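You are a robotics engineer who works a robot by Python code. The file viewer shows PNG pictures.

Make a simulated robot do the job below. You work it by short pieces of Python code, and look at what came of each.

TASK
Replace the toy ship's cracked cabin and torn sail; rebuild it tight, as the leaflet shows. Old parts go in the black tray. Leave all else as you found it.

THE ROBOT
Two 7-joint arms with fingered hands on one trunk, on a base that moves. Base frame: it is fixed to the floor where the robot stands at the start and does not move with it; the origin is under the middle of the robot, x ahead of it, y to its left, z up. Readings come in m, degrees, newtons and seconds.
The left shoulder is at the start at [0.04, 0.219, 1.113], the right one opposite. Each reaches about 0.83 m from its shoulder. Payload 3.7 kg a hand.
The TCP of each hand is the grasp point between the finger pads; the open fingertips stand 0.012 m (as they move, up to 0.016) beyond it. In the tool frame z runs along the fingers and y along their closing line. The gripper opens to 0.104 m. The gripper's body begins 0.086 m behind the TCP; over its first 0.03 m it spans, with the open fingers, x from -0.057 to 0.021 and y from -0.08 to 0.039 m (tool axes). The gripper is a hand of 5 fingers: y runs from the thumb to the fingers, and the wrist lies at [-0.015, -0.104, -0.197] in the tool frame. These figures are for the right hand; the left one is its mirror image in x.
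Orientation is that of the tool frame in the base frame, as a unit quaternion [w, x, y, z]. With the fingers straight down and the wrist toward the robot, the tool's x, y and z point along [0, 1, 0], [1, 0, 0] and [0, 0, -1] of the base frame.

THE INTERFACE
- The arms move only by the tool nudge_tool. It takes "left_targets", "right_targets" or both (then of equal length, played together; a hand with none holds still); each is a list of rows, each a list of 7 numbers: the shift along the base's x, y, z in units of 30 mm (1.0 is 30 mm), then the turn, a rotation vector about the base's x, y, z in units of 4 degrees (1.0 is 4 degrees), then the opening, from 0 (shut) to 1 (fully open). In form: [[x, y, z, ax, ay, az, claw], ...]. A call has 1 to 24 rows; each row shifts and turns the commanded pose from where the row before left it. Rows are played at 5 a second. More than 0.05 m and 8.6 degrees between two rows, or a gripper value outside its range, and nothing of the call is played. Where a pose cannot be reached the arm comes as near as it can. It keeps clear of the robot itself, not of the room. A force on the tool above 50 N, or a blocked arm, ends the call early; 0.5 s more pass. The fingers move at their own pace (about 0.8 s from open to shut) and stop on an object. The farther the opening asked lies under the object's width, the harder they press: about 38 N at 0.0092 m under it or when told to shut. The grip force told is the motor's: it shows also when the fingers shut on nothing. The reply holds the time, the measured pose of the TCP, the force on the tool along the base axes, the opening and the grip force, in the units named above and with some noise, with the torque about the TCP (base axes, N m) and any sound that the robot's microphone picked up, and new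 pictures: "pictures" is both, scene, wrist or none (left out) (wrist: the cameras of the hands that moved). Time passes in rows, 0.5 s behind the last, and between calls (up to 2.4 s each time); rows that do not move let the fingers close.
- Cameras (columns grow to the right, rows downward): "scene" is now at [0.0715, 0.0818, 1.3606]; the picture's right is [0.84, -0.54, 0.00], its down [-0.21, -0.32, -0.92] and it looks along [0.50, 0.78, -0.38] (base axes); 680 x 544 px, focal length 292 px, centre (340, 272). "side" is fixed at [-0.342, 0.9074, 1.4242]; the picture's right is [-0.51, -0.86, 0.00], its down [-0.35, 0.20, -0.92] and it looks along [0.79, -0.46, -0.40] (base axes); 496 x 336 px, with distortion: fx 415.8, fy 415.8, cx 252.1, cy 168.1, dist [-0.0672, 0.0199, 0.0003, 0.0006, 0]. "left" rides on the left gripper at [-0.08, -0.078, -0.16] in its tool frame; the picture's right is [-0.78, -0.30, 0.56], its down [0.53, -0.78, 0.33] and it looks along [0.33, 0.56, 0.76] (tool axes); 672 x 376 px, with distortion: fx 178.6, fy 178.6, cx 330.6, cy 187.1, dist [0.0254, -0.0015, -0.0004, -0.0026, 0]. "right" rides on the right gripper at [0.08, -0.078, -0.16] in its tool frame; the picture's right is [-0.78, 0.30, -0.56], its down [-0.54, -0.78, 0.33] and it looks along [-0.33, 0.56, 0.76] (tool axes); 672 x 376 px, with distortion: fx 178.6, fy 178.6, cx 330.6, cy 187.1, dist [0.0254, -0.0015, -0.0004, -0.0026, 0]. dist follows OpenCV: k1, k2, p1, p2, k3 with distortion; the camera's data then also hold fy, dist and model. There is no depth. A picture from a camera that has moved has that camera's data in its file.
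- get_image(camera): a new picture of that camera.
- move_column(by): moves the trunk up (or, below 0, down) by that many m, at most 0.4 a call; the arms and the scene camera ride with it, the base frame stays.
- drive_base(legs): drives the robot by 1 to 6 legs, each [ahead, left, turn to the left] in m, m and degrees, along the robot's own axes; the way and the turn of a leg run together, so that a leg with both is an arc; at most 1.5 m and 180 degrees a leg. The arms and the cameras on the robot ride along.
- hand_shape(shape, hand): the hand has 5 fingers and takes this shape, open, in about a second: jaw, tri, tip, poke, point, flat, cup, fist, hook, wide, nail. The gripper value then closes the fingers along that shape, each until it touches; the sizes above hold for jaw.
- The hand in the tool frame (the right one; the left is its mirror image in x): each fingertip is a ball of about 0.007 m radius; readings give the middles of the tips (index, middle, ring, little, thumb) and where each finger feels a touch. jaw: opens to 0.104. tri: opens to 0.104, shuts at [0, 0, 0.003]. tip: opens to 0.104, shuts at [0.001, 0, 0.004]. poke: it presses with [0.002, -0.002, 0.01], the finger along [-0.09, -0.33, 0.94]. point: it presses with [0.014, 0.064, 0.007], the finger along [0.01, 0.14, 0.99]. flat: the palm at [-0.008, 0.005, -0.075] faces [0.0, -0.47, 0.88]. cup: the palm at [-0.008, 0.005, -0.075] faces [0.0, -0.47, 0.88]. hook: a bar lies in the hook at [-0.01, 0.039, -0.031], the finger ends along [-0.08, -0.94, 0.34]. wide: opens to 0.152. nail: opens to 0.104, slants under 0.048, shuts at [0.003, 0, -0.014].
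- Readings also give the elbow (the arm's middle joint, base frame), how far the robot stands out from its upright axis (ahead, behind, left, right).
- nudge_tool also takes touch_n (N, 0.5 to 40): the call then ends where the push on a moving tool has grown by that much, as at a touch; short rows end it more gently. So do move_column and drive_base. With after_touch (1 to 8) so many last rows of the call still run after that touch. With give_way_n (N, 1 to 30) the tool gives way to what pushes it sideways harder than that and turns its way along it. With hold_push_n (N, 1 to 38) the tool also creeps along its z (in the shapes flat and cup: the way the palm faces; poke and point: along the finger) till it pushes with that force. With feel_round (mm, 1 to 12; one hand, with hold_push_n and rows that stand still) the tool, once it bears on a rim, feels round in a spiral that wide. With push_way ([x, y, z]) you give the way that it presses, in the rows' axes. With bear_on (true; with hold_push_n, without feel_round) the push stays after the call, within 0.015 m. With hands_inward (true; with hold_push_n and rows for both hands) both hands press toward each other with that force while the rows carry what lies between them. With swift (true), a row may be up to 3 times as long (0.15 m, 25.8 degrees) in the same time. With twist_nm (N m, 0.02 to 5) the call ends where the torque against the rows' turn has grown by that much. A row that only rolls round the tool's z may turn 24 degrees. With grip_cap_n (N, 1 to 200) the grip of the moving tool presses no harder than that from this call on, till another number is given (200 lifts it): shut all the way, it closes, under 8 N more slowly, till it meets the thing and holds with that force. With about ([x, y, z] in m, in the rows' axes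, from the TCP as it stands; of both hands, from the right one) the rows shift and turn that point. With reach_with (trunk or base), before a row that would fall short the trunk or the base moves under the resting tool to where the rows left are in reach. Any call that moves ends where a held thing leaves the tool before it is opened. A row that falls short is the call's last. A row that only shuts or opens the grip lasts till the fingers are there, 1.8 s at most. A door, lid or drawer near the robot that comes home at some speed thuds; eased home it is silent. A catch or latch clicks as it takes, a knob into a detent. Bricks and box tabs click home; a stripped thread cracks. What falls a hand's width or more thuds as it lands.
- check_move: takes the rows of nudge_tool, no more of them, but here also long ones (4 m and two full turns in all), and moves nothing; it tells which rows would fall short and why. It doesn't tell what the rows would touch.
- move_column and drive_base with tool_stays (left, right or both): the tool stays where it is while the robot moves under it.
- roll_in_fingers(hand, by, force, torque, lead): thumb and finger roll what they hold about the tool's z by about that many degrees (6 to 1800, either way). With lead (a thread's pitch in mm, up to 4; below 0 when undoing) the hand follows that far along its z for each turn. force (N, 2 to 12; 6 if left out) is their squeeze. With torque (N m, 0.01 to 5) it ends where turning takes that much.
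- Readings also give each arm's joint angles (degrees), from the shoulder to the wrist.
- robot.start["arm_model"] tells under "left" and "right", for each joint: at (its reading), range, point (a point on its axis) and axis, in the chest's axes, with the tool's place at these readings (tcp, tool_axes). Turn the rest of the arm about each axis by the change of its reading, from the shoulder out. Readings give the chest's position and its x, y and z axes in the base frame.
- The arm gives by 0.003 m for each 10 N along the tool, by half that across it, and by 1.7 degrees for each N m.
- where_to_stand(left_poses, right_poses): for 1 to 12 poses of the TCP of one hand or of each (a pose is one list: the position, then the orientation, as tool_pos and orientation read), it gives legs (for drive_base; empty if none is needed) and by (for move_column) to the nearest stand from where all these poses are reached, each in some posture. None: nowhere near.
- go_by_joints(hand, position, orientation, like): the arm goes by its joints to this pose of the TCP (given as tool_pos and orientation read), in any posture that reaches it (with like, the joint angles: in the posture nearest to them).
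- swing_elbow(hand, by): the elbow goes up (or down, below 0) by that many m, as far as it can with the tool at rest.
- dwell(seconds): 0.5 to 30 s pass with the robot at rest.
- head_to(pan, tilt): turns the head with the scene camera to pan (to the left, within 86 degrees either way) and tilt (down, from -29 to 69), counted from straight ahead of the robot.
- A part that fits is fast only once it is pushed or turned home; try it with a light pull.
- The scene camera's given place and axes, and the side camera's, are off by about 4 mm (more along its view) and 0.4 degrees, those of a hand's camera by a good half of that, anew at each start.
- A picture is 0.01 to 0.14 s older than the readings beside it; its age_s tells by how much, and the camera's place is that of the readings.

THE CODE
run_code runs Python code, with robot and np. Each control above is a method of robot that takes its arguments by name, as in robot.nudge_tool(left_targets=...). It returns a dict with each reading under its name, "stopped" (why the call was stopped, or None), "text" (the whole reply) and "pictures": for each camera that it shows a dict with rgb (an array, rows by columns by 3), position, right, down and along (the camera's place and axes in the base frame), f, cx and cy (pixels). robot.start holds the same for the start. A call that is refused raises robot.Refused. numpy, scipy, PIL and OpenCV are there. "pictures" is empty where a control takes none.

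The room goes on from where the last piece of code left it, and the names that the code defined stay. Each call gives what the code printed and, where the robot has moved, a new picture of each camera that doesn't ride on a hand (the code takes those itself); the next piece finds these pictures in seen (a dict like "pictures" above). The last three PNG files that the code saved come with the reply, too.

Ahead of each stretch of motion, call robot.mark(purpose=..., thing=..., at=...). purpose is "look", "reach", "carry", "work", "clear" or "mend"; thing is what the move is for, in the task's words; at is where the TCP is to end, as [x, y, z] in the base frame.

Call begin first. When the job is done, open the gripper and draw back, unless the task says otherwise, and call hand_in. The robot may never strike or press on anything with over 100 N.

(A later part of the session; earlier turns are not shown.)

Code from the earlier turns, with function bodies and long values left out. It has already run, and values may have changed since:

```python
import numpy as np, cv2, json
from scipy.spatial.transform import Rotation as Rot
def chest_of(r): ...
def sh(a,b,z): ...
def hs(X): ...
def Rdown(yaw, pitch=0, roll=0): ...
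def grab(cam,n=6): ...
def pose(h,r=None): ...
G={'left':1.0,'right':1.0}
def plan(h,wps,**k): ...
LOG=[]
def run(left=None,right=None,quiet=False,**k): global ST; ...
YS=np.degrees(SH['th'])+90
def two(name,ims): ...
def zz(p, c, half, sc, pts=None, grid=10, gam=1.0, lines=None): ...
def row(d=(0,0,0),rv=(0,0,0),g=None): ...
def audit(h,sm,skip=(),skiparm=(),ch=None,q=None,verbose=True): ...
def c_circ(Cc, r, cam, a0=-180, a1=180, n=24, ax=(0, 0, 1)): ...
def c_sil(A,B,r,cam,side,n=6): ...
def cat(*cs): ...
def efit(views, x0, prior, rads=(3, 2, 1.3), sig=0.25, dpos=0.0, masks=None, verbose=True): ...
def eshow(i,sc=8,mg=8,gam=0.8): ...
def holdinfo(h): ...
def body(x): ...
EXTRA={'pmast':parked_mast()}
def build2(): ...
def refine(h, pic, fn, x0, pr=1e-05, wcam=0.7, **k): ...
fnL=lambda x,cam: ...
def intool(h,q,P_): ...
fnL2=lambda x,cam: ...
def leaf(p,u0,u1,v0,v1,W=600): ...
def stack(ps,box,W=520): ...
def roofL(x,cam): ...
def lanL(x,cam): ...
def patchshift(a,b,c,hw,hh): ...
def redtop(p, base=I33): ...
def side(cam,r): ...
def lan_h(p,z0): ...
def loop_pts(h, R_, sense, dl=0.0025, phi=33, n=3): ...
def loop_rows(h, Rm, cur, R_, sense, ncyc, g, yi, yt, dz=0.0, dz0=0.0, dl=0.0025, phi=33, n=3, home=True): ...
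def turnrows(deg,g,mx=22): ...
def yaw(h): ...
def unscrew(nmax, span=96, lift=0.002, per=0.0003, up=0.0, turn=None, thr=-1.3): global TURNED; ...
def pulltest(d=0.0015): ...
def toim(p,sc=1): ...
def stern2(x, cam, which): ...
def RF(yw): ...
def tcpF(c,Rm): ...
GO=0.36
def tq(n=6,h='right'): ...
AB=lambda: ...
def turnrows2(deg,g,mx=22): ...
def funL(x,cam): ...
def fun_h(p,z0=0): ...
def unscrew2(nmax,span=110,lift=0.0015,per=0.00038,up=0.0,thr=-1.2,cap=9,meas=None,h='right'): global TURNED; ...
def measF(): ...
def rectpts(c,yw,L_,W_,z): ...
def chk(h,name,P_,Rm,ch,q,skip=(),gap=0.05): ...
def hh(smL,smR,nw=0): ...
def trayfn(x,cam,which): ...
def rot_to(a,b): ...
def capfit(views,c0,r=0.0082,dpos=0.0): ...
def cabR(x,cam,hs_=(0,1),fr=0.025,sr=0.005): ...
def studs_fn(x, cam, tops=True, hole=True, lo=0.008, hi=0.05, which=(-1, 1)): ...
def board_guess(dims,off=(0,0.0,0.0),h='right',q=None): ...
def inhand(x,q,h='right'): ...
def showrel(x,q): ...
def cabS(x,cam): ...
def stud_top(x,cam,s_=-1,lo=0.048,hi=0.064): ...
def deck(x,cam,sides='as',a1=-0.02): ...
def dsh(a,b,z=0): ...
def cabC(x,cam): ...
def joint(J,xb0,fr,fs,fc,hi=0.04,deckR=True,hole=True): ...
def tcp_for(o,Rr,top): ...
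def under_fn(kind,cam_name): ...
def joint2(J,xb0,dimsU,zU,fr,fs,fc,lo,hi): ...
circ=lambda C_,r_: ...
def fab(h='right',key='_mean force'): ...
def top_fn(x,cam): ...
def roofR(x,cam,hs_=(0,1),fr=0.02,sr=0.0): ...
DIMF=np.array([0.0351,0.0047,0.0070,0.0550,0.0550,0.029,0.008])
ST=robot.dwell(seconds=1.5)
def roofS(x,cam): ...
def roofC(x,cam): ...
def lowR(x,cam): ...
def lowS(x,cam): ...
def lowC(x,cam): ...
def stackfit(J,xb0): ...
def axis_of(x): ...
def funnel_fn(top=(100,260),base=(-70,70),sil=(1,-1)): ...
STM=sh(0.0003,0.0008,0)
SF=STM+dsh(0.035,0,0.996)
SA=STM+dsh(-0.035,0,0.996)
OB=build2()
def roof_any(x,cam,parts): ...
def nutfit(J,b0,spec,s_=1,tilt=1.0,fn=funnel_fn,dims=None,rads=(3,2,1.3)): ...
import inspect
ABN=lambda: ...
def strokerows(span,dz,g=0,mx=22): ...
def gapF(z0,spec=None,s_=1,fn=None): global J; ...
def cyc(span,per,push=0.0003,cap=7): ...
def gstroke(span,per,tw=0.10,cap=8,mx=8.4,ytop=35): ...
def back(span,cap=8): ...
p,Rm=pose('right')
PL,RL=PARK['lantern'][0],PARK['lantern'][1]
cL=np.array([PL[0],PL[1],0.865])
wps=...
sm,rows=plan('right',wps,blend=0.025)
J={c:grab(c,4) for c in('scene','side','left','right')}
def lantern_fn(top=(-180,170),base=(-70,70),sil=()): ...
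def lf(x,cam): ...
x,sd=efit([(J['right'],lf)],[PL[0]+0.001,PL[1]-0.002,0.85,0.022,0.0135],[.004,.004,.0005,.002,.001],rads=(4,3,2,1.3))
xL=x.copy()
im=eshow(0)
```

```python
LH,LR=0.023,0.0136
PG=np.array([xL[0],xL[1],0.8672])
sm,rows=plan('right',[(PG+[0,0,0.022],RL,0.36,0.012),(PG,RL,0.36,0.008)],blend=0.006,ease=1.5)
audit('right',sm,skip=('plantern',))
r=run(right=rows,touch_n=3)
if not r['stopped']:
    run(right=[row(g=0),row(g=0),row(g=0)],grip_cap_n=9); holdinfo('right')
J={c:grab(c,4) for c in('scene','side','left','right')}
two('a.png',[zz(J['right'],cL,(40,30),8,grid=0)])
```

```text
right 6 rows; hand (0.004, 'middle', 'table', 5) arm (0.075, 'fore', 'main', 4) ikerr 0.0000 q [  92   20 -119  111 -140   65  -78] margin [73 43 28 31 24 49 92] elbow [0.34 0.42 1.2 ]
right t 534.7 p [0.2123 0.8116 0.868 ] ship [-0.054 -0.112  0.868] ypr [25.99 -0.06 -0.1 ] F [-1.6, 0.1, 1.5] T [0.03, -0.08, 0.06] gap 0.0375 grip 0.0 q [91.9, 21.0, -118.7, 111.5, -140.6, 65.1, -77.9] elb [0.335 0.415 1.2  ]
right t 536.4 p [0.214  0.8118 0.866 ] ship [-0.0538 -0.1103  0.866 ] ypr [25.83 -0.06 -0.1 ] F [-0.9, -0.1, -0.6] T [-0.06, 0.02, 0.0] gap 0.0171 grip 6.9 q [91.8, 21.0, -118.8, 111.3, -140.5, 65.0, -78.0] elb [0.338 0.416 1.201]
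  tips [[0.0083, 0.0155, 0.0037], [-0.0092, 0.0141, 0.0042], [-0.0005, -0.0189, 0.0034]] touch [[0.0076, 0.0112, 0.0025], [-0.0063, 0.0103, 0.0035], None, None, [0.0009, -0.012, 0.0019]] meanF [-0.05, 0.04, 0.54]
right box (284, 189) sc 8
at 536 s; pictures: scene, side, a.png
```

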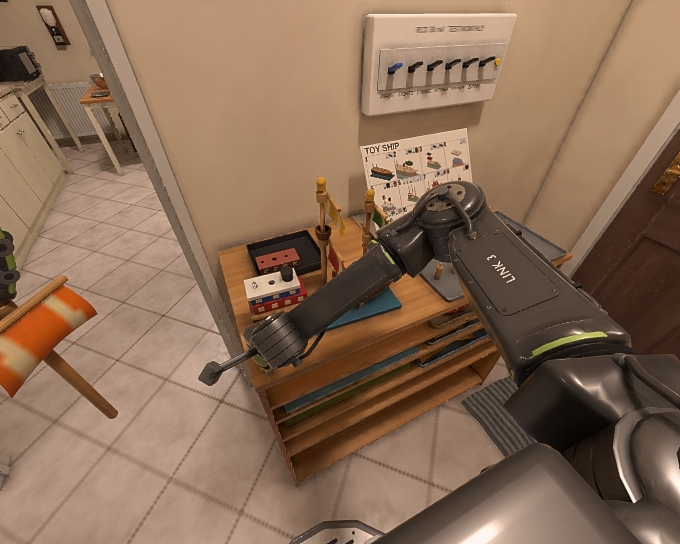

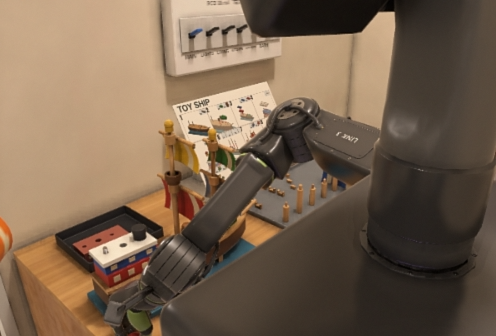

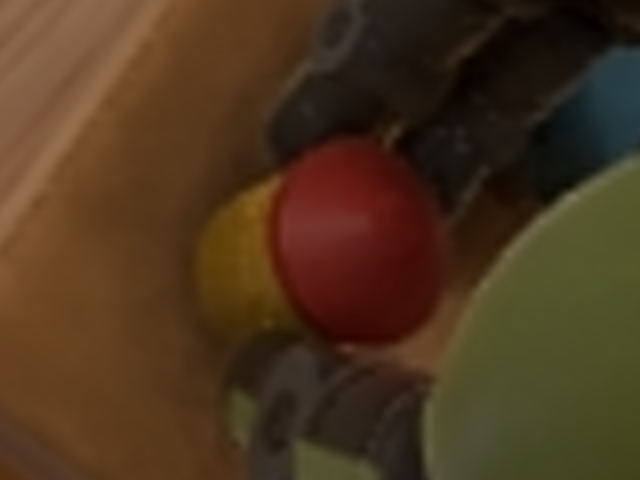

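```python
print(SA,SF,hs(SA),hs(SF)); print(OB['plantern'][:3], OB['plantern'].shape)
EXTRA.pop('plantern',None)
EXTRA['funnel2']=np.array([list(sh(0.0353,0.0005,z))+[0.013] for z in(0.99,0.996,1.0)])
OB=build2()
p,Rm=pose('right'); RA=Rdown(35)
PA=sh(-0.0347,0.0005,1.0215)
robot.mark(purpose='carry',thing='lantern',at=[float(PA[0]),float(PA[1]),1.005])
wps=[(p+[0,0,0.02],Rm,0,0.015),(sh(-0.052,-0.105,1.0),Rdown(31),0),(sh(-0.045,-0.06,1.04),Rdown(34),0),(PA+[0,0,0.014],RA,0,0.025),(PA,RA,0,0.01)]
sm,rows=plan('right',wps,blend=0.02)
ok=audit('right',sm[1:]); pl,Rl=pose('left'); print(ok,hh([(pl,Rl,0.06)],sm))
print([np.round(hs(s[0]),3).tolist() for s in sm])
if ok:
    run(right=rows); holdinfo('right')
    J={c:grab(c,5) for c in('scene','side','left','right')}
    cA=sh(-0.035,0,1.0)
    two('a.png',[zz(J['side'],cA,(36,30),8,grid=0),zz(J['scene'],cA,(36,30),8,grid=0)])
    two('b.png',[zz(J['right'],cA,(50,40),6,grid=0,gam=0.8),zz(J['left'],cA,(30,24),10,grid=0,gam=0.8)])
```

```text
[0.3264 0.8201 0.996 ] [0.3433 0.7521 0.996 ] [-0.0347  0.0008  0.996 ] [0.0353 0.0008 0.996 ]
[[0.2157 0.8137 0.855  0.0135]
 [0.2157 0.8137 0.8592 0.0135]
 [0.2157 0.8137 0.8635 0.0135]] (5, 4)
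right 12 rows; hand (0.012, 'index', 'table', 0) arm (0.057, 'fore2', 'main', 11) ikerr 0.0000 q [ 107   26 -110   94 -107   54 -121] margin [59 44 29 28 25 49 51] elbow [0.32 0.39 1.28]
True 0.105
[[-0.054, -0.11, 0.869], [-0.054, -0.11, 0.878], [-0.054, -0.11, 0.9], [-0.053, -0.108, 0.933], [-0.053, -0.107, 0.967], [-0.052, -0.102, 0.999], [-0.048, -0.08, 1.023], [-0.044, -0.055, 1.039], [-0.04, -0.031, 1.038], [-0.036, -0.008, 1.036], [-0.035, 0.001, 1.029], [-0.035, 0.001, 1.023], [-0.035, 0.001, 1.022]]
right t 539.3 p [0.326  0.8202 1.0229] ship [-0.0349  0.0005  1.0229] ypr [34.82  0.2  -0.11] F [-0.5, -0.1, -1.1] T [-0.01, 0.0, -0.01] gap 0.0181 grip 9.4 q [107.0, 26.6, -109.3, 94.3, -107.6, 54.4, -120.6] elb [0.312 0.385 1.276]
  tips [[0.0082, 0.0162, 0.0034], [-0.0092, 0.0141, 0.0042], [0.0, -0.0167, 0.0037]] touch [[0.006, 0.011, 0.0032], [-0.0058, 0.0099, 0.0033], None, None, [0.0016, -0.0117, 0.0021]] meanF None
side box (67, 215) sc 8
scene box (216, 250) sc 8
right box (264, 186) sc 6
left box (333, 114) sc 10
at 539 s; pictures: scene, side, a.png, b.png
```

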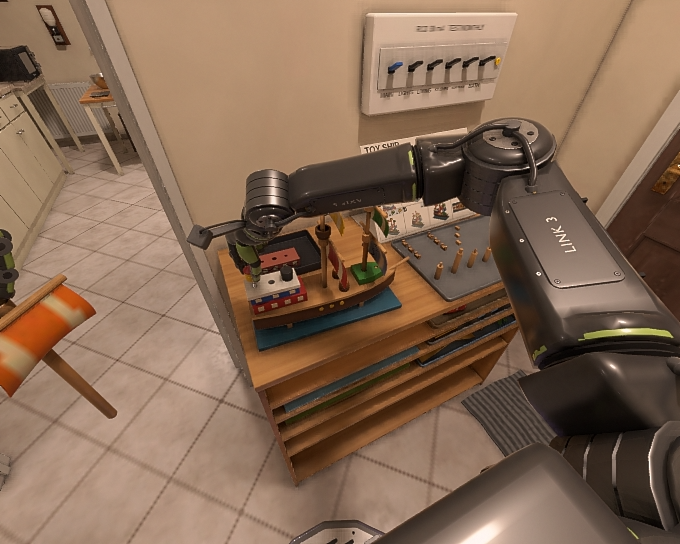

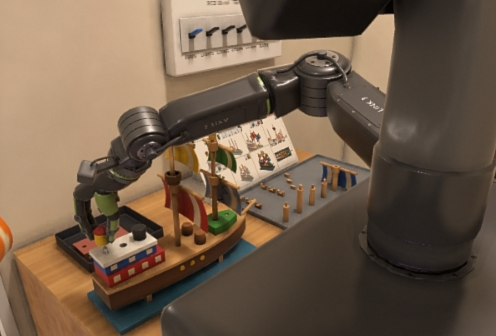

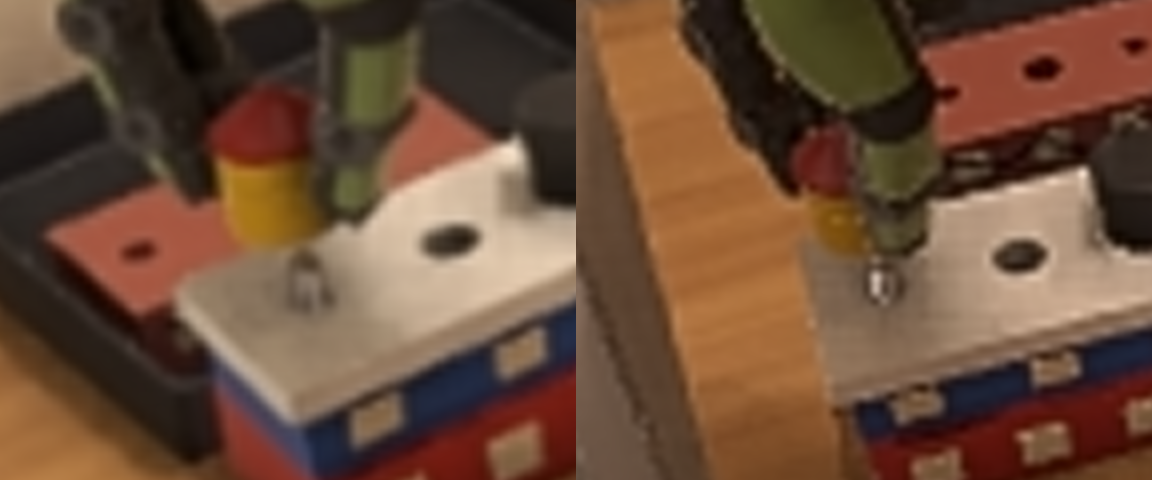

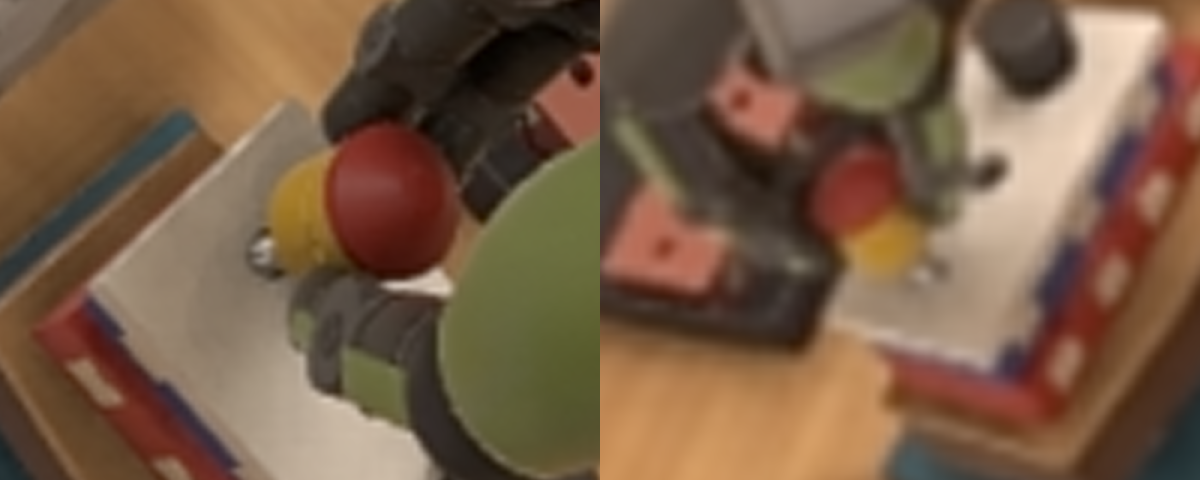

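```python
specL=[('right',{'top':(-170,100),'base':(-85,45),'sil':(-1,)},'sa'),('side',{'top':(-100,30),'base':(-80,35),'sil':(-1,)},'hsA'),('scene',{'top':(-110,-10),'base':(-90,-10),'sil':(-1,)},'hsa'),('left',{'top':(-150,30),'base':(-80,80),'sil':(-1,)},'hsa')]
p,Rm=pose('right')
e,y=nutfit(J,p+[0,0,-0.0165],specL,s_=-1,fn=lantern_fn,tilt=2.0)
two('a.png',[eshow(i,8) for i in (0,1)]); two('b.png',[eshow(i,8) for i in (2,3)])
print(Rm.T@(y[:3]-p), efit.y[9:]*1000)
```

```text
fit: ['right 46/58 med 0.16', 'side 67/72 med 0.16', 'scene 66/72 med 0.15', 'left 51/72 med 0.30']
nut base minus roof hole [-0.59  1.86 22.4 ] tilt [ 0.7 -2.4] roof [  0.3   0.8 984.1] yaw -0.02
[-0.0005  0.0022  0.0164] [ 0.2774 -1.1404 -1.3004 -0.1966  0.0075 -0.2658 -0.0051  0.2248  0.7848 -0.6048  0.6806 -0.368 ]
at 539 s; pictures: a.png, b.png
```

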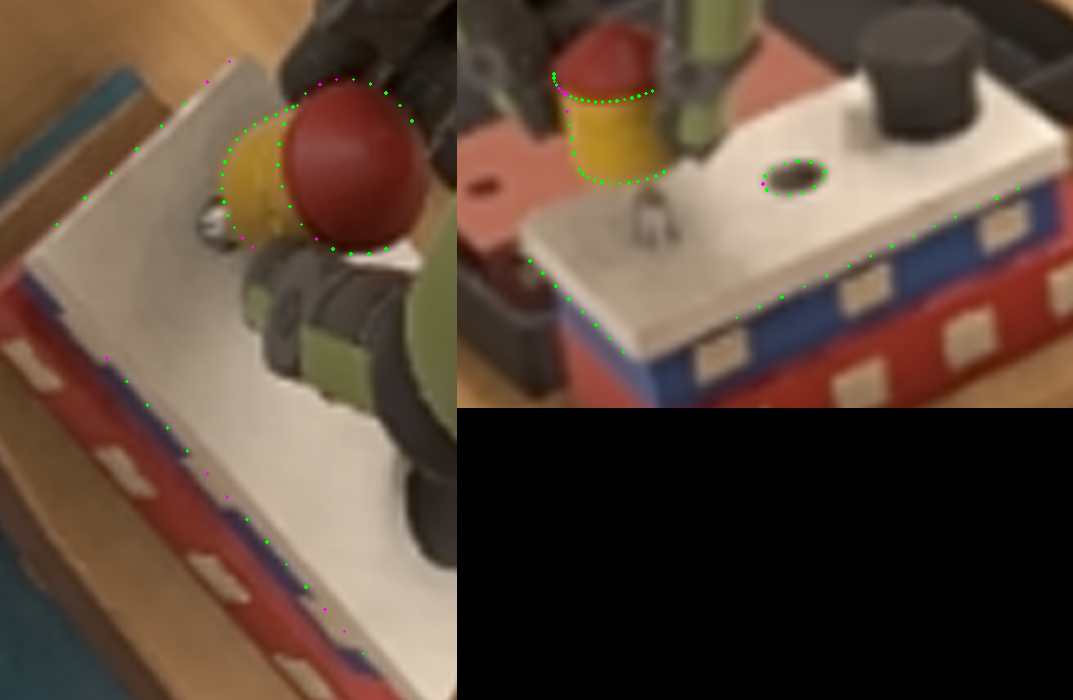

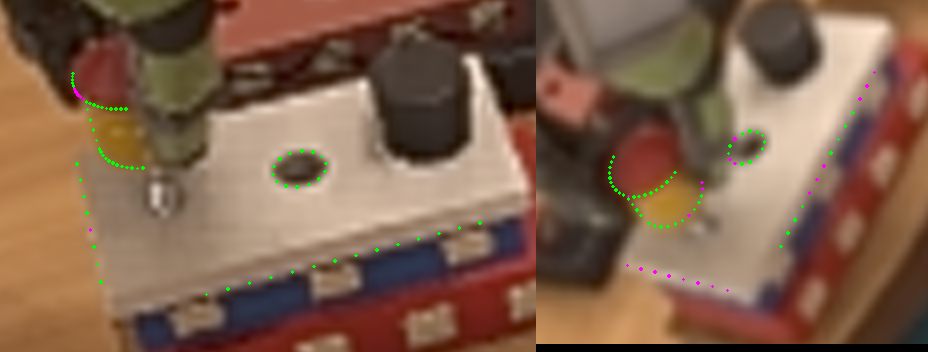

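```python
def lantern_fn(top=(-180,170),base=(-70,70),sil=(),cone=()):
    def fn(x,cam):
        B=np.array(x[:3]); ax=axis_of(x); cs=[]
        if top: cs.append(c_circ(B+ax*LH,LR,cam,*top,20,ax))
        if base: cs.append(c_circ(B+ax*0.0003,0.0119,cam,*base,12,ax))
        for s_ in sil: cs+=[c_sil(B+ax*0.003,B+ax*0.014,0.012,cam,s_,4)]
        return cat(*cs)
    return fn
for LH,LR in((0.023,0.0136),(0.022,0.0134),(0.0225,0.013)):
  for spec in ([('right',{'top':(-60,150),'base':(-85,40),'sil':(-1,)},'a'),('side',{'top':(-70,30),'base':(-80,35),'sil':(-1,)},'hsA'),('scene',{'top':(-110,-10),'base':(-90,-10),'sil':(-1,)},'hsa'),('left',{'top':(-120,30),'base':(-80,60),'sil':(-1,)},'h')],
             [('side',{'top':(-70,30),'base':(-80,35),'sil':(-1,)},'hsA'),('scene',{'top':(-110,-10),'base':(-90,-10),'sil':(-1,)},'hsa')]):
    e,y=nutfit(J,y[:3],spec,s_=-1,fn=lantern_fn,tilt=3.0)
LH,LR=0.0225,0.0134
specL=[('right',{'top':(-60,150),'base':(-85,40),'sil':(-1,)},'a'),('side',{'top':(-70,30),'base':(-80,35),'sil':(-1,)},'hsA'),('scene',{'top':(-110,-10),'base':(-90,-10),'sil':(-1,)},'hsa'),('left',{'top':(-120,30),'base':(-80,60),'sil':(-1,)},'h')]
e,y=nutfit(J,y[:3],specL,s_=-1,fn=lantern_fn,tilt=3.0)
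L_=lambda c:[np.array([sh(-0.0347,0.0008,0.984),sh(-0.0347,0.0008,1.04)]),np.array([y[:3],y[:3]+axis_of(y)*0.04])]
two('a.png',[zz(J[c],sh(-0.035,0,1.01),(18,22),14,grid=0,lines=L_(c),gam=0.8) for c in('side','scene','left')])
```

```text
fit: ['right 38/44 med 0.16', 'side 65/72 med 0.15', 'scene 66/72 med 0.15', 'left 45/50 med 0.15']
nut base minus roof hole [-0.69  1.45 22.62] tilt [ 0.6 -2.5] roof [  0.4   1.  984.2] yaw -0.19
fit: ['side 67/72 med 0.14', 'scene 63/72 med 0.11']
nut base minus roof hole [-1.1   2.8  22.64] tilt [ 1.  -4.3] roof [  0.6   1.  983.4] yaw -0.02
fit: ['right 37/44 med 0.16', 'side 66/72 med 0.13', 'scene 66/72 med 0.17', 'left 45/50 med 0.14']
nut base minus roof hole [-0.89  0.97 22.97] tilt [ 1.  -1.1] roof [  0.3   0.8 984.6] yaw -0.20
fit: ['side 68/72 med 0.14', 'scene 63/72 med 0.17']
nut base minus roof hole [-1.27  2.13 22.89] tilt [ 0.9 -2.3] roof [  0.6   0.8 983.6] yaw -0.02
fit: ['right 38/44 med 0.18', 'side 68/72 med 0.14', 'scene 66/72 med 0.17', 'left 45/50 med 0.13']
nut base minus roof hole [-0.93  1.22 23.12] tilt [ 0.7 -3.2] roof [  0.1   0.2 985.1] yaw -0.22
fit: ['side 68/72 med 0.13', 'scene 65/72 med 0.15']
nut base minus roof hole [-1.27  2.29 23.19] tilt [ 0.6 -4.6] roof [  0.6   0.7 983.6] yaw -0.02
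fit: ['right 38/44 med 0.17', 'side 66/72 med 0.14', 'scene 65/72 med 0.15', 'left 44/50 med 0.15']
nut base minus roof hole [-0.83  1.15 22.92] tilt [ 0.7 -2.1] roof [  0.3   0.7 984.6] yaw -0.19
side box (85, 218) sc 14
scene box (233, 254) sc 14
left box (343, 115) sc 14
at 539 s; pictures: a.png
```

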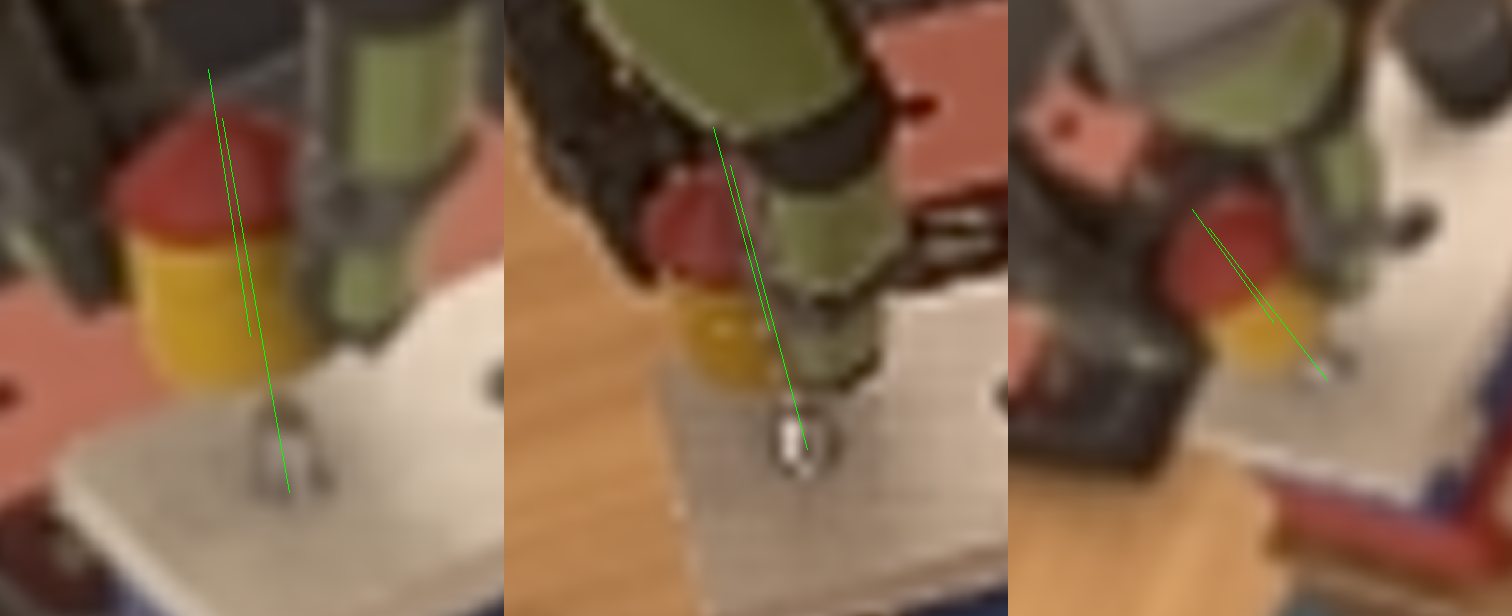

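```python
p,Rm=pose('right'); oL=Rm.T@(y[:3]-p); print(oL)
dlat=dsh(0.0006,-0.0013,0)
rows=[row(dlat+[0,0,-0.004],rv=(-0.4,1.2,0),g=0),row((0,0,-0.004),g=0)]+[row((0,0,-0.002),g=0)]*7
r=run(right=rows,about=[float(x) for x in Rm@oL],touch_n=2.0); holdinfo('right'); print(fab('right'))
J={c:grab(c,5) for c in('scene','side','left','right')}
p,Rm=pose('right'); e,y=nutfit(J,p+Rm@oL,specL,s_=-1,fn=lantern_fn,tilt=3.0)
two('b.png',[zz(J[c],sh(-0.035,0,1.0),(18,22),11,grid=0,gam=0.8) for c in('side','scene','left')]+[zz(J['right'],sh(-0.035,0,1.0),(27,33),7.3,grid=0,gam=0.8)])
```

```text
[0.0001 0.0015 0.0154]
right t 541.7 p [0.3254 0.8199 1.0042] ship [-0.0348 -0.0002  1.0042] ypr [34.82 -0.93 -0.29] F [0.1, -0.4, 0.7] T [-0.01, -0.01, 0.0] gap 0.0181 grip 8.7 q [105.5, 26.1, -110.8, 93.7, -108.4, 52.9, -120.0] elb [0.316 0.389 1.272]
  STOPPED: stopped in row 9 (right hand): the force on the tool changed by as much as was asked; the commanded pose now lies on the row's line, as far along as the tool got
  extra {'stopped in row 9 (right hand)': "the force on the tool changed by as much as was asked; the commanded pose now lies on the row's line, as far along as the tool got"}
  tips [[0.0082, 0.0162, 0.0034], [-0.0089, 0.0127, 0.0047], [-0.0002, -0.0179, 0.0025]] touch [[0.0072, 0.0105, 0.0026], [-0.0058, 0.0104, 0.0026], None, None, [-0.0007, -0.0118, 0.002]] meanF None
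[0.41 0.   0.7 ]
fit: ['right 40/44 med 0.15', 'side 63/72 med 0.13', 'scene 66/72 med 0.16', 'left 41/50 med 0.20']
nut base minus roof hole [ 0.21 -0.91  4.8 ] tilt [-0.  -0.9] roof [ -0.2  -0.3 984.9] yaw -0.20
side box (85, 223) sc 11
scene box (234, 259) sc 11
left box (345, 116) sc 11
right box (297, 188) sc 7.3
at 542 s; pictures: scene, side, b.png
```

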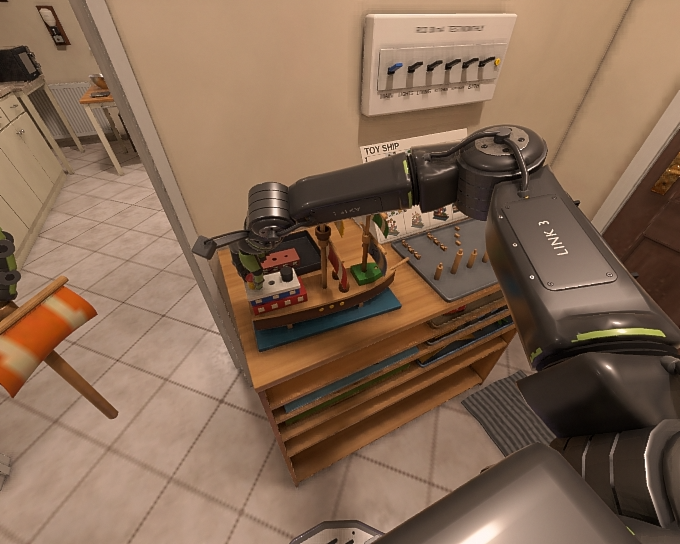

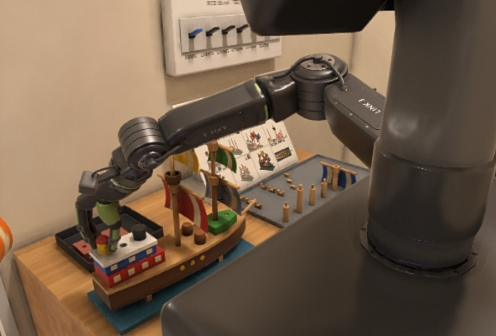

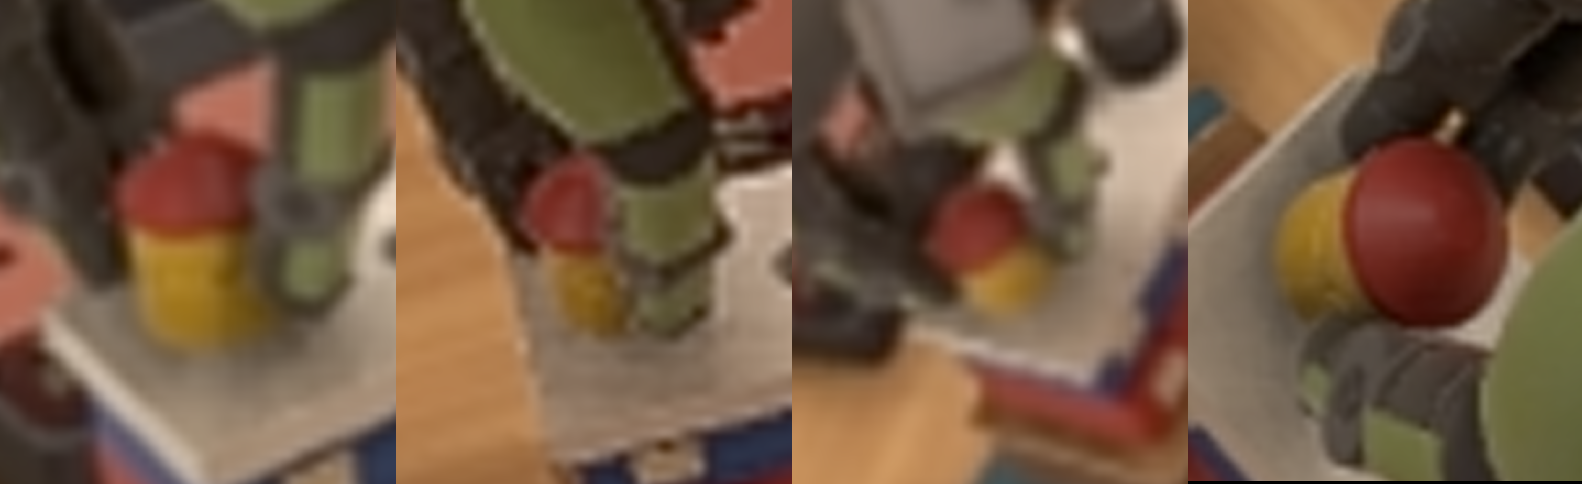

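```python
oAX=np.array([0.0004,0.0004,0.003])
p,Rm=pose('right'); ch=chest_of(ST); q=np.array(ST['right_joint angles'])
for yw in(35,10,-20,-45,-60,-65,-70,-75): q=chk('right','yaw %d'%yw,p,Rdown(yw),ch,q,gap=0.037)
sm=[(p,Rdown(yw),GO) for yw in range(35,-71,-15)]; print(hh([(pl,Rl,0.06)],sm))
for r_ in LOG:
    if 'right_tool_pos' in r_ and np.linalg.norm(hs(r_['right_tool_pos'])[:2]-[-0.035,0])<0.006 and r_['right_tool_pos'][2]<1.01 and r_['clock']<400:
        print(r_['clock'],np.round(r_['right_joint angles']),np.round(r_['robot x, y, heading'],2),end=' | ')
```

```text
yaw 35     [ 105   26 -111   94 -110   53 -119] err 0.000 minmargin J3 35 (0.047, 'fore2', 'main') (0.01, 'index', 'cabins') [0.32 0.39 1.27]
  yaw 10     [ 106   19 -112   93 -114   68  -91] err 0.000 minmargin J3 35 (0.071, 'fore2', 'main') (0.01, 'middle', 'cabins') [0.33 0.43 1.28]
  yaw -20    [ 105    9 -111   83 -108   86  -68] err 0.000 minmargin J6 28 (0.077, 'fore', 'main') (0.01, 'middle', 'cabins') [0.34 0.48 1.28]
  yaw -45    [ 103    1 -110   68 -101   98  -54] err 0.000 minmargin J6 16 (0.08, 'fore', 'main') (0.01, 'index', 'cabins') [0.35 0.52 1.26]
  yaw -60    [ 100   -4 -110   57  -96  105  -47] err 0.000 minmargin J6 10 (0.084, 'fore', 'main') (0.01, 'index', 'cabins') [0.35 0.55 1.25]
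  yaw -65    [ 100   -5 -110   53  -95  107  -45] err 0.000 minmargin J6 8 (0.086, 'fore', 'main') (0.01, 'index', 'cabins') [0.35 0.56 1.25]
  yaw -70    [  99   -7 -110   49  -94  109  -43] err 0.000 minmargin J6 6 (0.088, 'fore', 'main') (0.01, 'index', 'cabins') [0.35 0.57 1.24]
  yaw -75    [  98   -9 -110   44  -93  111  -41] err 0.000 minmargin J6 4 (0.091, 'fore', 'main') (0.01, 'index', 'cabins') [0.35 0.58 1.24]
0.12
39.1 [ 100.   22. -104.  101. -120.   71.  -95.] [-0.21  0.84  0.1 ] | 41.2 [ 100.   22. -104.  101. -120.   71.  -95.] [-0.21  0.84  0.1 ] | 46.2 [ 101.   22. -104.  101. -119.   71.  -95.] [-0.21  0.84  0.1 ] | 47.7 [ 101.   26. -104.  102. -117.   61. -112.] [-0.21  0.84  0.1 ] | 49.6 [ 100.   26. -104.  101. -117.   61. -112.] [-0.21  0.84  0.1 ] | 95.4 [ 100.   39. -104.  100. -122.   74.  -96.] [-0.27  0.83 17.3 ] | 97.1 [ 100.   40. -104.  101. -122.   74.  -97.] [-0.27  0.83 17.3 ] | 99.0 [ 100.   40. -104.  100. -122.   74.  -97.] [-0.27  0.83 17.3 ] | 101.6 [ 100.   40. -104.  101. -122.   74.  -96.] [-0.27  0.83 17.3 ] | 103.4 [ 100.   40. -104.  101. -121.   74.  -97.] [-0.27  0.83 17.3 ] | 104.4 [ 101.   40. -104.  101. -120.   75.  -97.] [-0.27  0.83 17.3 ] | 106.7 [ 100.   40. -104.  101. -122.   74.  -96.] [-0.27  0.83 17.3 ] | 120.0 [ 100.   40. -104.  101. -122.   74.  -96.] [-0.27  0.83 17.3 ] | 157.3 [ 100.   47. -104.  100. -111.   54. -133.] [-0.27  0.83 17.3 ] | 158.4 [ 100.   47. -104.  100. -111.   54. -133.] [-0.27  0.83 17.3 ] | 161.1 [ 100.   39. -104.  100. -121.   74.  -97.] [-0.27  0.83 17.3 ] | 165.2 [ 101.   39. -105.  100. -120.   73.  -96.] [-0.27  0.83 17.3 ] | 170.1 [ 100.   40. -104.  101. -121.   74.  -96.] [-0.27  0.83 17.3 ] | 172.2 [ 100.   47. -104.   99. -108.   52. -139.] [-0.27  0.83 17.3 ] | 177.3 [ 106.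   46. -112.   99. -106.   48. -137.] [-0.27  0.83 17.3 ] | 182.0 [ 105.   46. -112.   99. -106.   48. -137.] [-0.27  0.83 17.3 ] | 187.5 [ 105.   46. -111.   99. -106.   49. -137.] [-0.27  0.83 17.3 ] | 192.1 [ 105.   46. -112.   99. -106.   48. -137.] [-0.27  0.83 17.3 ] | 196.7 [ 105.   46. -111.   99. -106.   49. -137.] [-0.27  0.83 17.3 ] | 200.9 [ 106.   46. -112.   99. -106.   48. -137.] [-0.27  0.83 17.3 ] | 201.7 [ 106.   46. -112.   99. -106.   48. -137.] [-0.27  0.83 17.3 ] | 207.0 [ 106.   46. -112.   99. -106.   48. -137.] [-0.27  0.83 17.3 ] | 207.9 [ 106.   46. -112.   99. -105.   48. -137.] [-0.27  0.83 17.3 ] |
at 542 s; pictures: none, as the robot has not moved
```

```python
robot.mark(purpose='work',thing='lantern',at=[float(x) for x in p-[0,0,0.004]])
r=run(right=strokerows(-110,-0.0009,0,15),swift=True,about=ABN(),grip_cap_n=8,twist_nm=0.15); holdinfo('right'); print(fab('right'))
if not r['stopped']:
    # turn back, levelling the hand on the way
    p,Rm=pose('right'); rs=turnrows(110,GO)
    Rend=Rot.from_euler('z',110,degrees=True).as_matrix()@Rm; rv=np.degrees(Rot.from_matrix(Rdown(35)@Rend.T).as_rotvec()); print(rv)
    rs[-1][3]+=float(rv[0]/4); rs[-1][4]+=float(rv[1]/4)
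    run(right=[row((0,0,0.0003),g=GO)]+rs+[row(g=0),row(g=0)],swift=True,about=ABN(),grip_cap_n=7); holdinfo('right')
    e,y,txt=gapF(0.0044,specL,-1,lantern_fn); print(txt); gp=e[2]; GAPS=[4.8,round(float(gp)*1000,2)]
```

```text
right t 543.9 p [0.3243 0.8208 1.0039] ship [-0.0359 -0.001   1.0039] ypr [-75.18  -0.58   0.04] F [-2.6, -1.2, 1.5] T [-0.06, 0.03, -0.02] gap 0.0158 grip 7.9 q [95.9, -7.0, -103.6, 45.7, -98.4, 112.8, -40.0] elb [0.347 0.57  1.23 ]
  tips [[0.0098, 0.0162, 0.0034], [-0.0098, 0.0132, 0.0042], [0.0001, -0.0171, 0.0035]] touch [[0.0079, 0.0106, 0.0039], [-0.007, 0.01, 0.0042], None, None, [0.0009, -0.0117, 0.0021]] meanF None
[ 0.54 -2.81  1.5 ]
[ 0.3661 -0.4551  0.1816]
right t 547.9 p [0.3257 0.8199 1.004 ] ship [-0.0347  0.0001  1.004 ] ypr [34.97 -0.41 -0.3 ] F [0.5, 1.1, -0.2] T [0.0, -0.02, 0.02] gap 0.0191 grip 5.5 q [101.1, 27.6, -104.9, 94.1, -111.9, 56.6, -121.2] elb [0.318 0.385 1.252]
  tips [[0.0083, 0.0165, 0.0044], [-0.0076, 0.0152, 0.0048], [-0.0003, -0.0188, 0.0028]] touch [[0.0051, 0.0118, 0.0037], [-0.0048, 0.011, 0.0035], None, None, [0.0001, -0.0121, 0.0022]] meanF [0.44, -0.03, -0.18]
fit: ['right 36/44 med 0.17', 'side 66/72 med 0.14', 'scene 62/72 med 0.18', 'left 44/50 med 0.22']
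nut base minus roof hole [-0.69 -1.11  4.7 ] tilt [ 0.7 -1. ] roof [  0.7   0.4 984.4] yaw -0.40
at 548 s; pictures: scene, side
```

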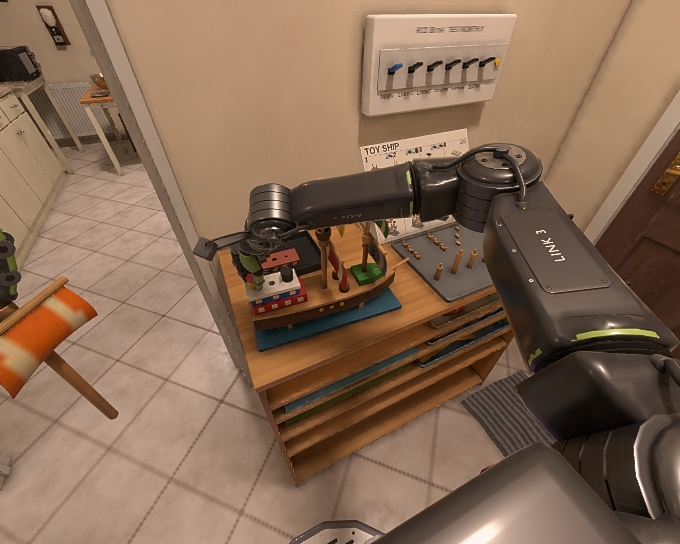

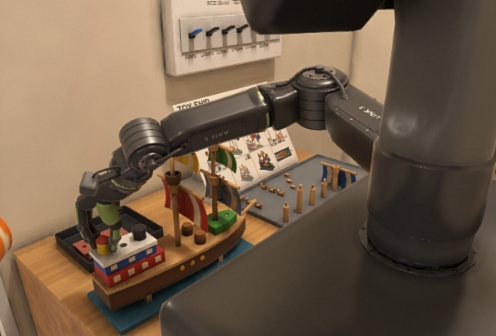

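```python
TL=110
for k in range(3):
    ok=cyc(110,0.00035,push=0.0005); TL+=110
    e,y,txt=gapF(gp-0.0004,specL,-1,lantern_fn); gp=e[2]; GAPS.append(round(float(gp)*1000,2)); print(txt)
    if not ok: break
print(GAPS)
```

```text
t 553.4 p [-0.0338 -0.0005  1.0035] yaw 35.1 F [-1.1, -0.6, -0.7] gap 0.0185 grip 6.6 ([0.0062, 0.0101, 0.0035], [-0.0064, 0.0103, 0.0038], [0.0004, -0.0127, 0.0029]) q [ 101.   28. -105.   94. -112.   57. -122.] None {}
fit: ['right 39/44 med 0.11', 'side 63/72 med 0.12', 'scene 55/72 med 0.17', 'left 44/50 med 0.22']
nut base minus roof hole [-1.24 -1.49  5.21] tilt [ 0.3 -1.2] roof [  1.1   1.  984.1] yaw -0.27

t 559.6 p [-0.0331 -0.0013  1.0026] yaw 35.1 F [0.5, 1.1, 0.3] gap 0.017 grip 7.6 ([0.0071, 0.0114, 0.0037], [-0.0063, 0.0094, 0.0033], [0.0006, -0.0123, 0.0018]) q [ 101.   28. -104.   95. -113.   57. -121.] None {}
fit: ['right 36/44 med 0.18', 'side 69/72 med 0.14', 'scene 63/72 med 0.15', 'left 41/50 med 0.20']
nut base minus roof hole [-1.05 -1.4   4.63] tilt [ 0.8 -1. ] roof [  0.8   0.2 984.6] yaw -0.28

t 565.1 p [-0.0342 -0.0016  1.0035] yaw 34.7 F [0.5, 0.4, 0.1] gap 0.0179 grip 5.5 ([0.0075, 0.0122, 0.0041], [-0.0056, 0.0109, 0.0029], [0.0001, -0.0117, 0.0036]) q [ 101.   28. -104.   94. -112.   57. -121.] None {}
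fit: ['right 35/44 med 0.20', 'side 68/72 med 0.18', 'scene 58/72 med 0.19', 'left 45/50 med 0.21']
nut base minus roof hole [-1.16 -1.68  4.21] tilt [ 0.6 -0.6] roof [  0.8   0.7 984.3] yaw -0.23

[4.8, 4.7, 5.21, 4.63, 4.21]
at 565 s; pictures: scene, side
```

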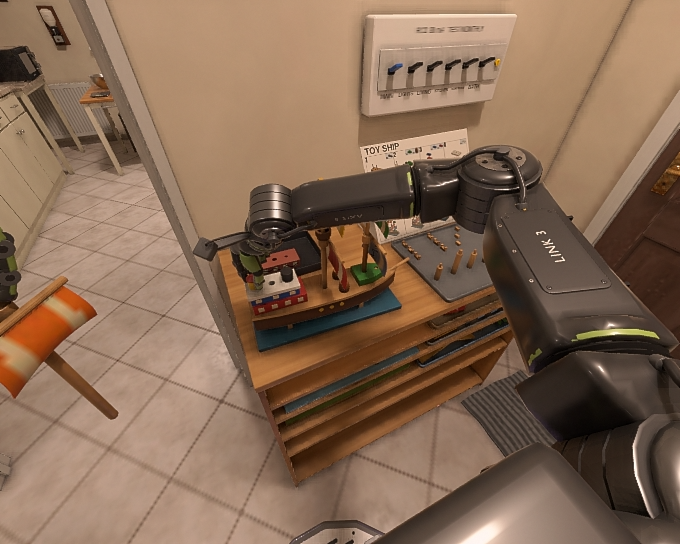

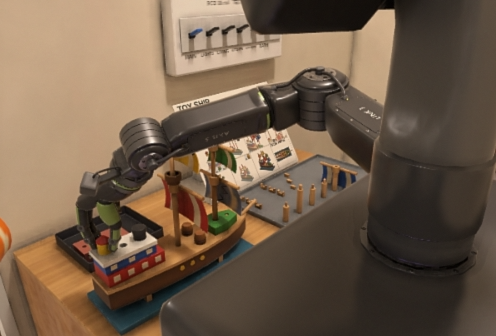

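```python
def gapC(J,z0,spec,s_=-1,fn=lantern_fn,verbose=True):
    RO=lambda y: np.r_[y[1:5],0,0,DIMF]
    def nut(y):
        T,_=body(RO(y)); return np.r_[T(0.035*s_,0,y[0]),0,0]
    views=[(J[c],(lambda f_,pr: (lambda y,cam: cat(f_(nut(y),cam),roof_any(RO(y),cam,pr))))(fn(**kw),pr)) for c,kw,pr in spec]
    y,sd=efit(views,np.r_[z0,STM+[0,0,0.984],YS-90],[.002,.002,.002,.001,0.5],rads=(3,2,1.3),dpos=0.001,verbose=verbose)
    return y[0]*1000,sd[0]*1000
print(STM)
for sp in (specL,specL[:1],specL[1:2],specL[2:3],specL[3:]):
    print([s[0] for s in sp],gapC(J,0.003,sp))
gapC(J,0.003,specL)
two('a.png',[eshow(i,9) for i in (0,1)])
two('b.png',[zz(J[c],sh(-0.035,0,1.0),(18,22),11,grid=0,gam=0.8) for c in('side','scene','left')]+[zz(J['right'],sh(-0.035,0,1.0),(27,33),7.3,grid=0,gam=0.8)])
```

```text
[0.3348 0.7861 0.    ]
fit: ['right 34/44 med 0.22', 'side 67/72 med 0.17', 'scene 64/72 med 0.23', 'left 45/50 med 0.19']
['right', 'side', 'scene', 'left'] (np.float64(2.559108707623921), np.float64(0.1869640766963326))
fit: ['right 39/44 med 0.15']
['right'] (np.float64(6.395017806556373), np.float64(0.8421735373789102))
fit: ['side 67/72 med 0.18']
['side'] (np.float64(2.5623323399700717), np.float64(0.21708186035941465))
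fit: ['scene 65/72 med 0.22']
['scene'] (np.float64(2.377790508991774), np.float64(0.36071715246183356))
fit: ['left 45/50 med 0.15']
['left'] (np.float64(3.6015628713529413), np.float64(0.6310795598175427))
fit: ['right 34/44 med 0.22', 'side 67/72 med 0.17', 'scene 64/72 med 0.23', 'left 45/50 med 0.19']
side box (85, 223) sc 11
scene box (234, 259) sc 11
left box (345, 116) sc 11
right box (296, 188) sc 7.3
at 565 s; pictures: a.png, b.png
```

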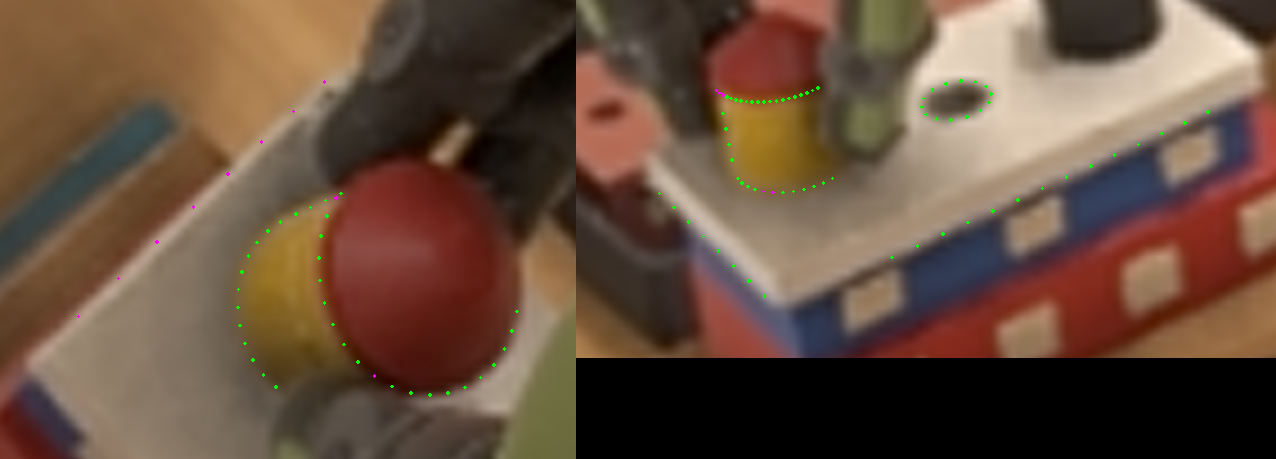

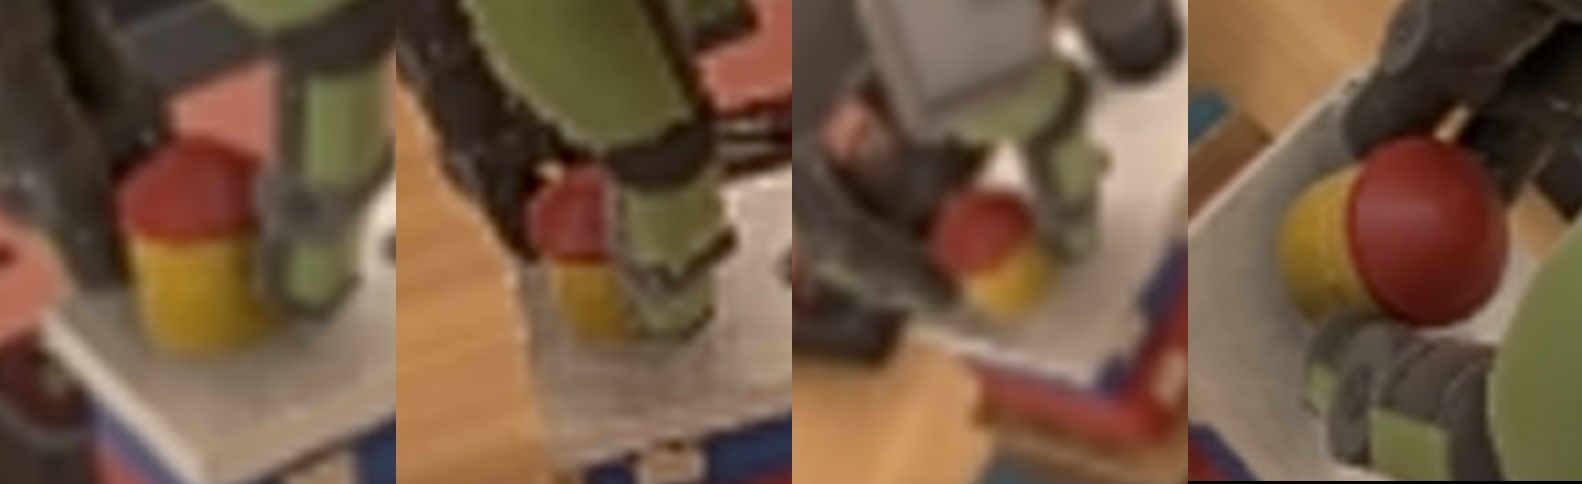

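```python
gp=2.56; GAPS=[gp]
def measL():
    global J,gp
    J={c:grab(c,4) for c in('scene','side')}
    gp=float(gapC(J,gp/1000-0.0004,specL[1:3],verbose=False)[0]); GAPS.append(round(gp,2)); print('gap',gp)
for k in range(3):
    ok=cyc(110,0.00035,push=0.0002); TL+=110
    measL()
    if not ok or gp<1.2: break
print(TL,GAPS)
```

```text
t 570.4 p [-0.0349 -0.0004  1.0033] yaw 34.8 F [0.1, 0.5, -0.2] gap 0.0185 grip 5.4 ([0.0064, 0.0112, 0.0034], [-0.006, 0.012, 0.0044], [0.0007, -0.0125, 0.002]) q [ 100.   28. -104.   94. -113.   57. -121.] None {}
gap 2.036776534466031
t 575.5 p [-0.0348 -0.0008  1.0024] yaw 35.0 F [1.3, 1.0, 0.7] gap 0.0182 grip 4.9 ([0.0073, 0.011, 0.0043], [-0.0052, 0.0108, 0.0029], [0.0018, -0.012, 0.0031]) q [ 101.   28. -105.   94. -111.   57. -122.] None {}
gap 1.4971740198112435
t 581.0 p [-0.0337  0.      1.0021] yaw 35.0 F [1.5, 0.8, 0.6] gap 0.0173 grip 5.4 ([0.0065, 0.0116, 0.0047], [-0.0059, 0.0107, 0.0024], [0.0008, -0.0119, 0.0023]) q [ 101.   28. -105.   94. -112.   57. -121.] None {}
gap 1.2670649596247794
770 [2.56, 2.04, 1.5, 1.27]
at 581 s; pictures: scene, side
```

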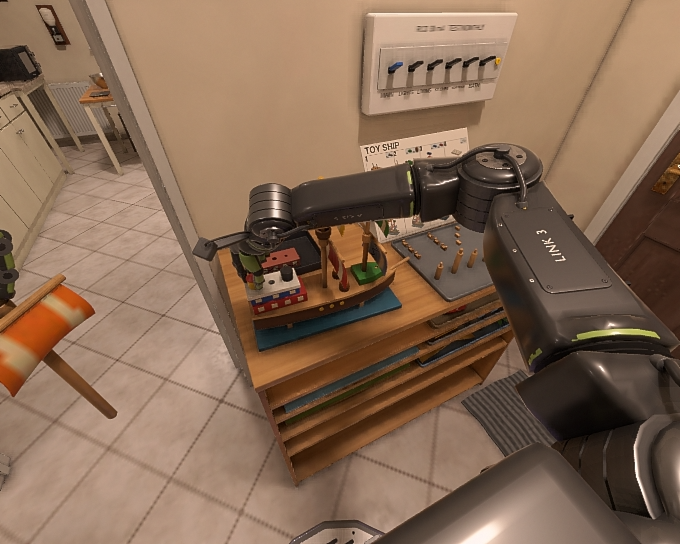

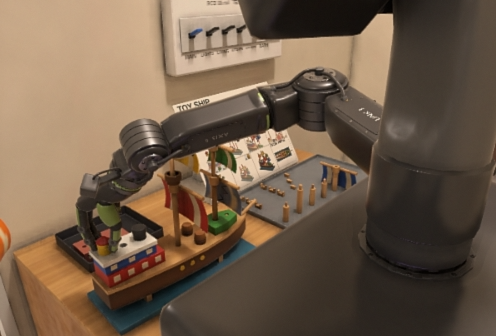

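```python
for k in range(3):
    s=gstroke(110,0.0003,tw=0.10 if k<2 else 0.12,cap=10 if k<2 else 14,mx=14 if k<2 else 8.4); TL+=110
    if s or ST['right_ft_torque'][2]>0.075: break
    back(110,10 if k<1 else 14); measL()
    if gp<0.1: break
print(TL,GAPS)
```

```text
t 583.3 turned -110.5 p [-0.0341 -0.0013  1.0024] F [-1.3, -0.6, -0.3] T [0.0, 0.01, 0.03] grip 7.1 ([0.0077, 0.0095, 0.0042], [-0.0061, 0.0101, 0.0026], [-0.0001, -0.0115, 0.0039]) None {}
gap 0.9752165110895615
t 589.4 turned -110.3 p [-0.0357 -0.0019  1.0022] F [0.8, 1.8, 0.5] T [0.01, 0.03, 0.02] grip 9.9 ([0.0073, 0.0109, 0.0037], [-0.0057, 0.0111, 0.0031], [0.0, -0.0117, 0.0034]) None {}
gap 0.6116663128052018
t 597.6 turned -109.7 p [-0.0351 -0.0008  1.0018] F [-3.5, 2.3, -0.2] T [0.06, 0.04, -0.02] grip 13.9 ([0.0074, 0.0106, 0.0023], [-0.0076, 0.0099, 0.0031], [-0.0011, -0.0126, 0.0029]) None {}
gap 0.021022476135199284
1100 [2.56, 2.04, 1.5, 1.27, 0.98, 0.61, 0.02]
at 602 s; pictures: scene, side
```

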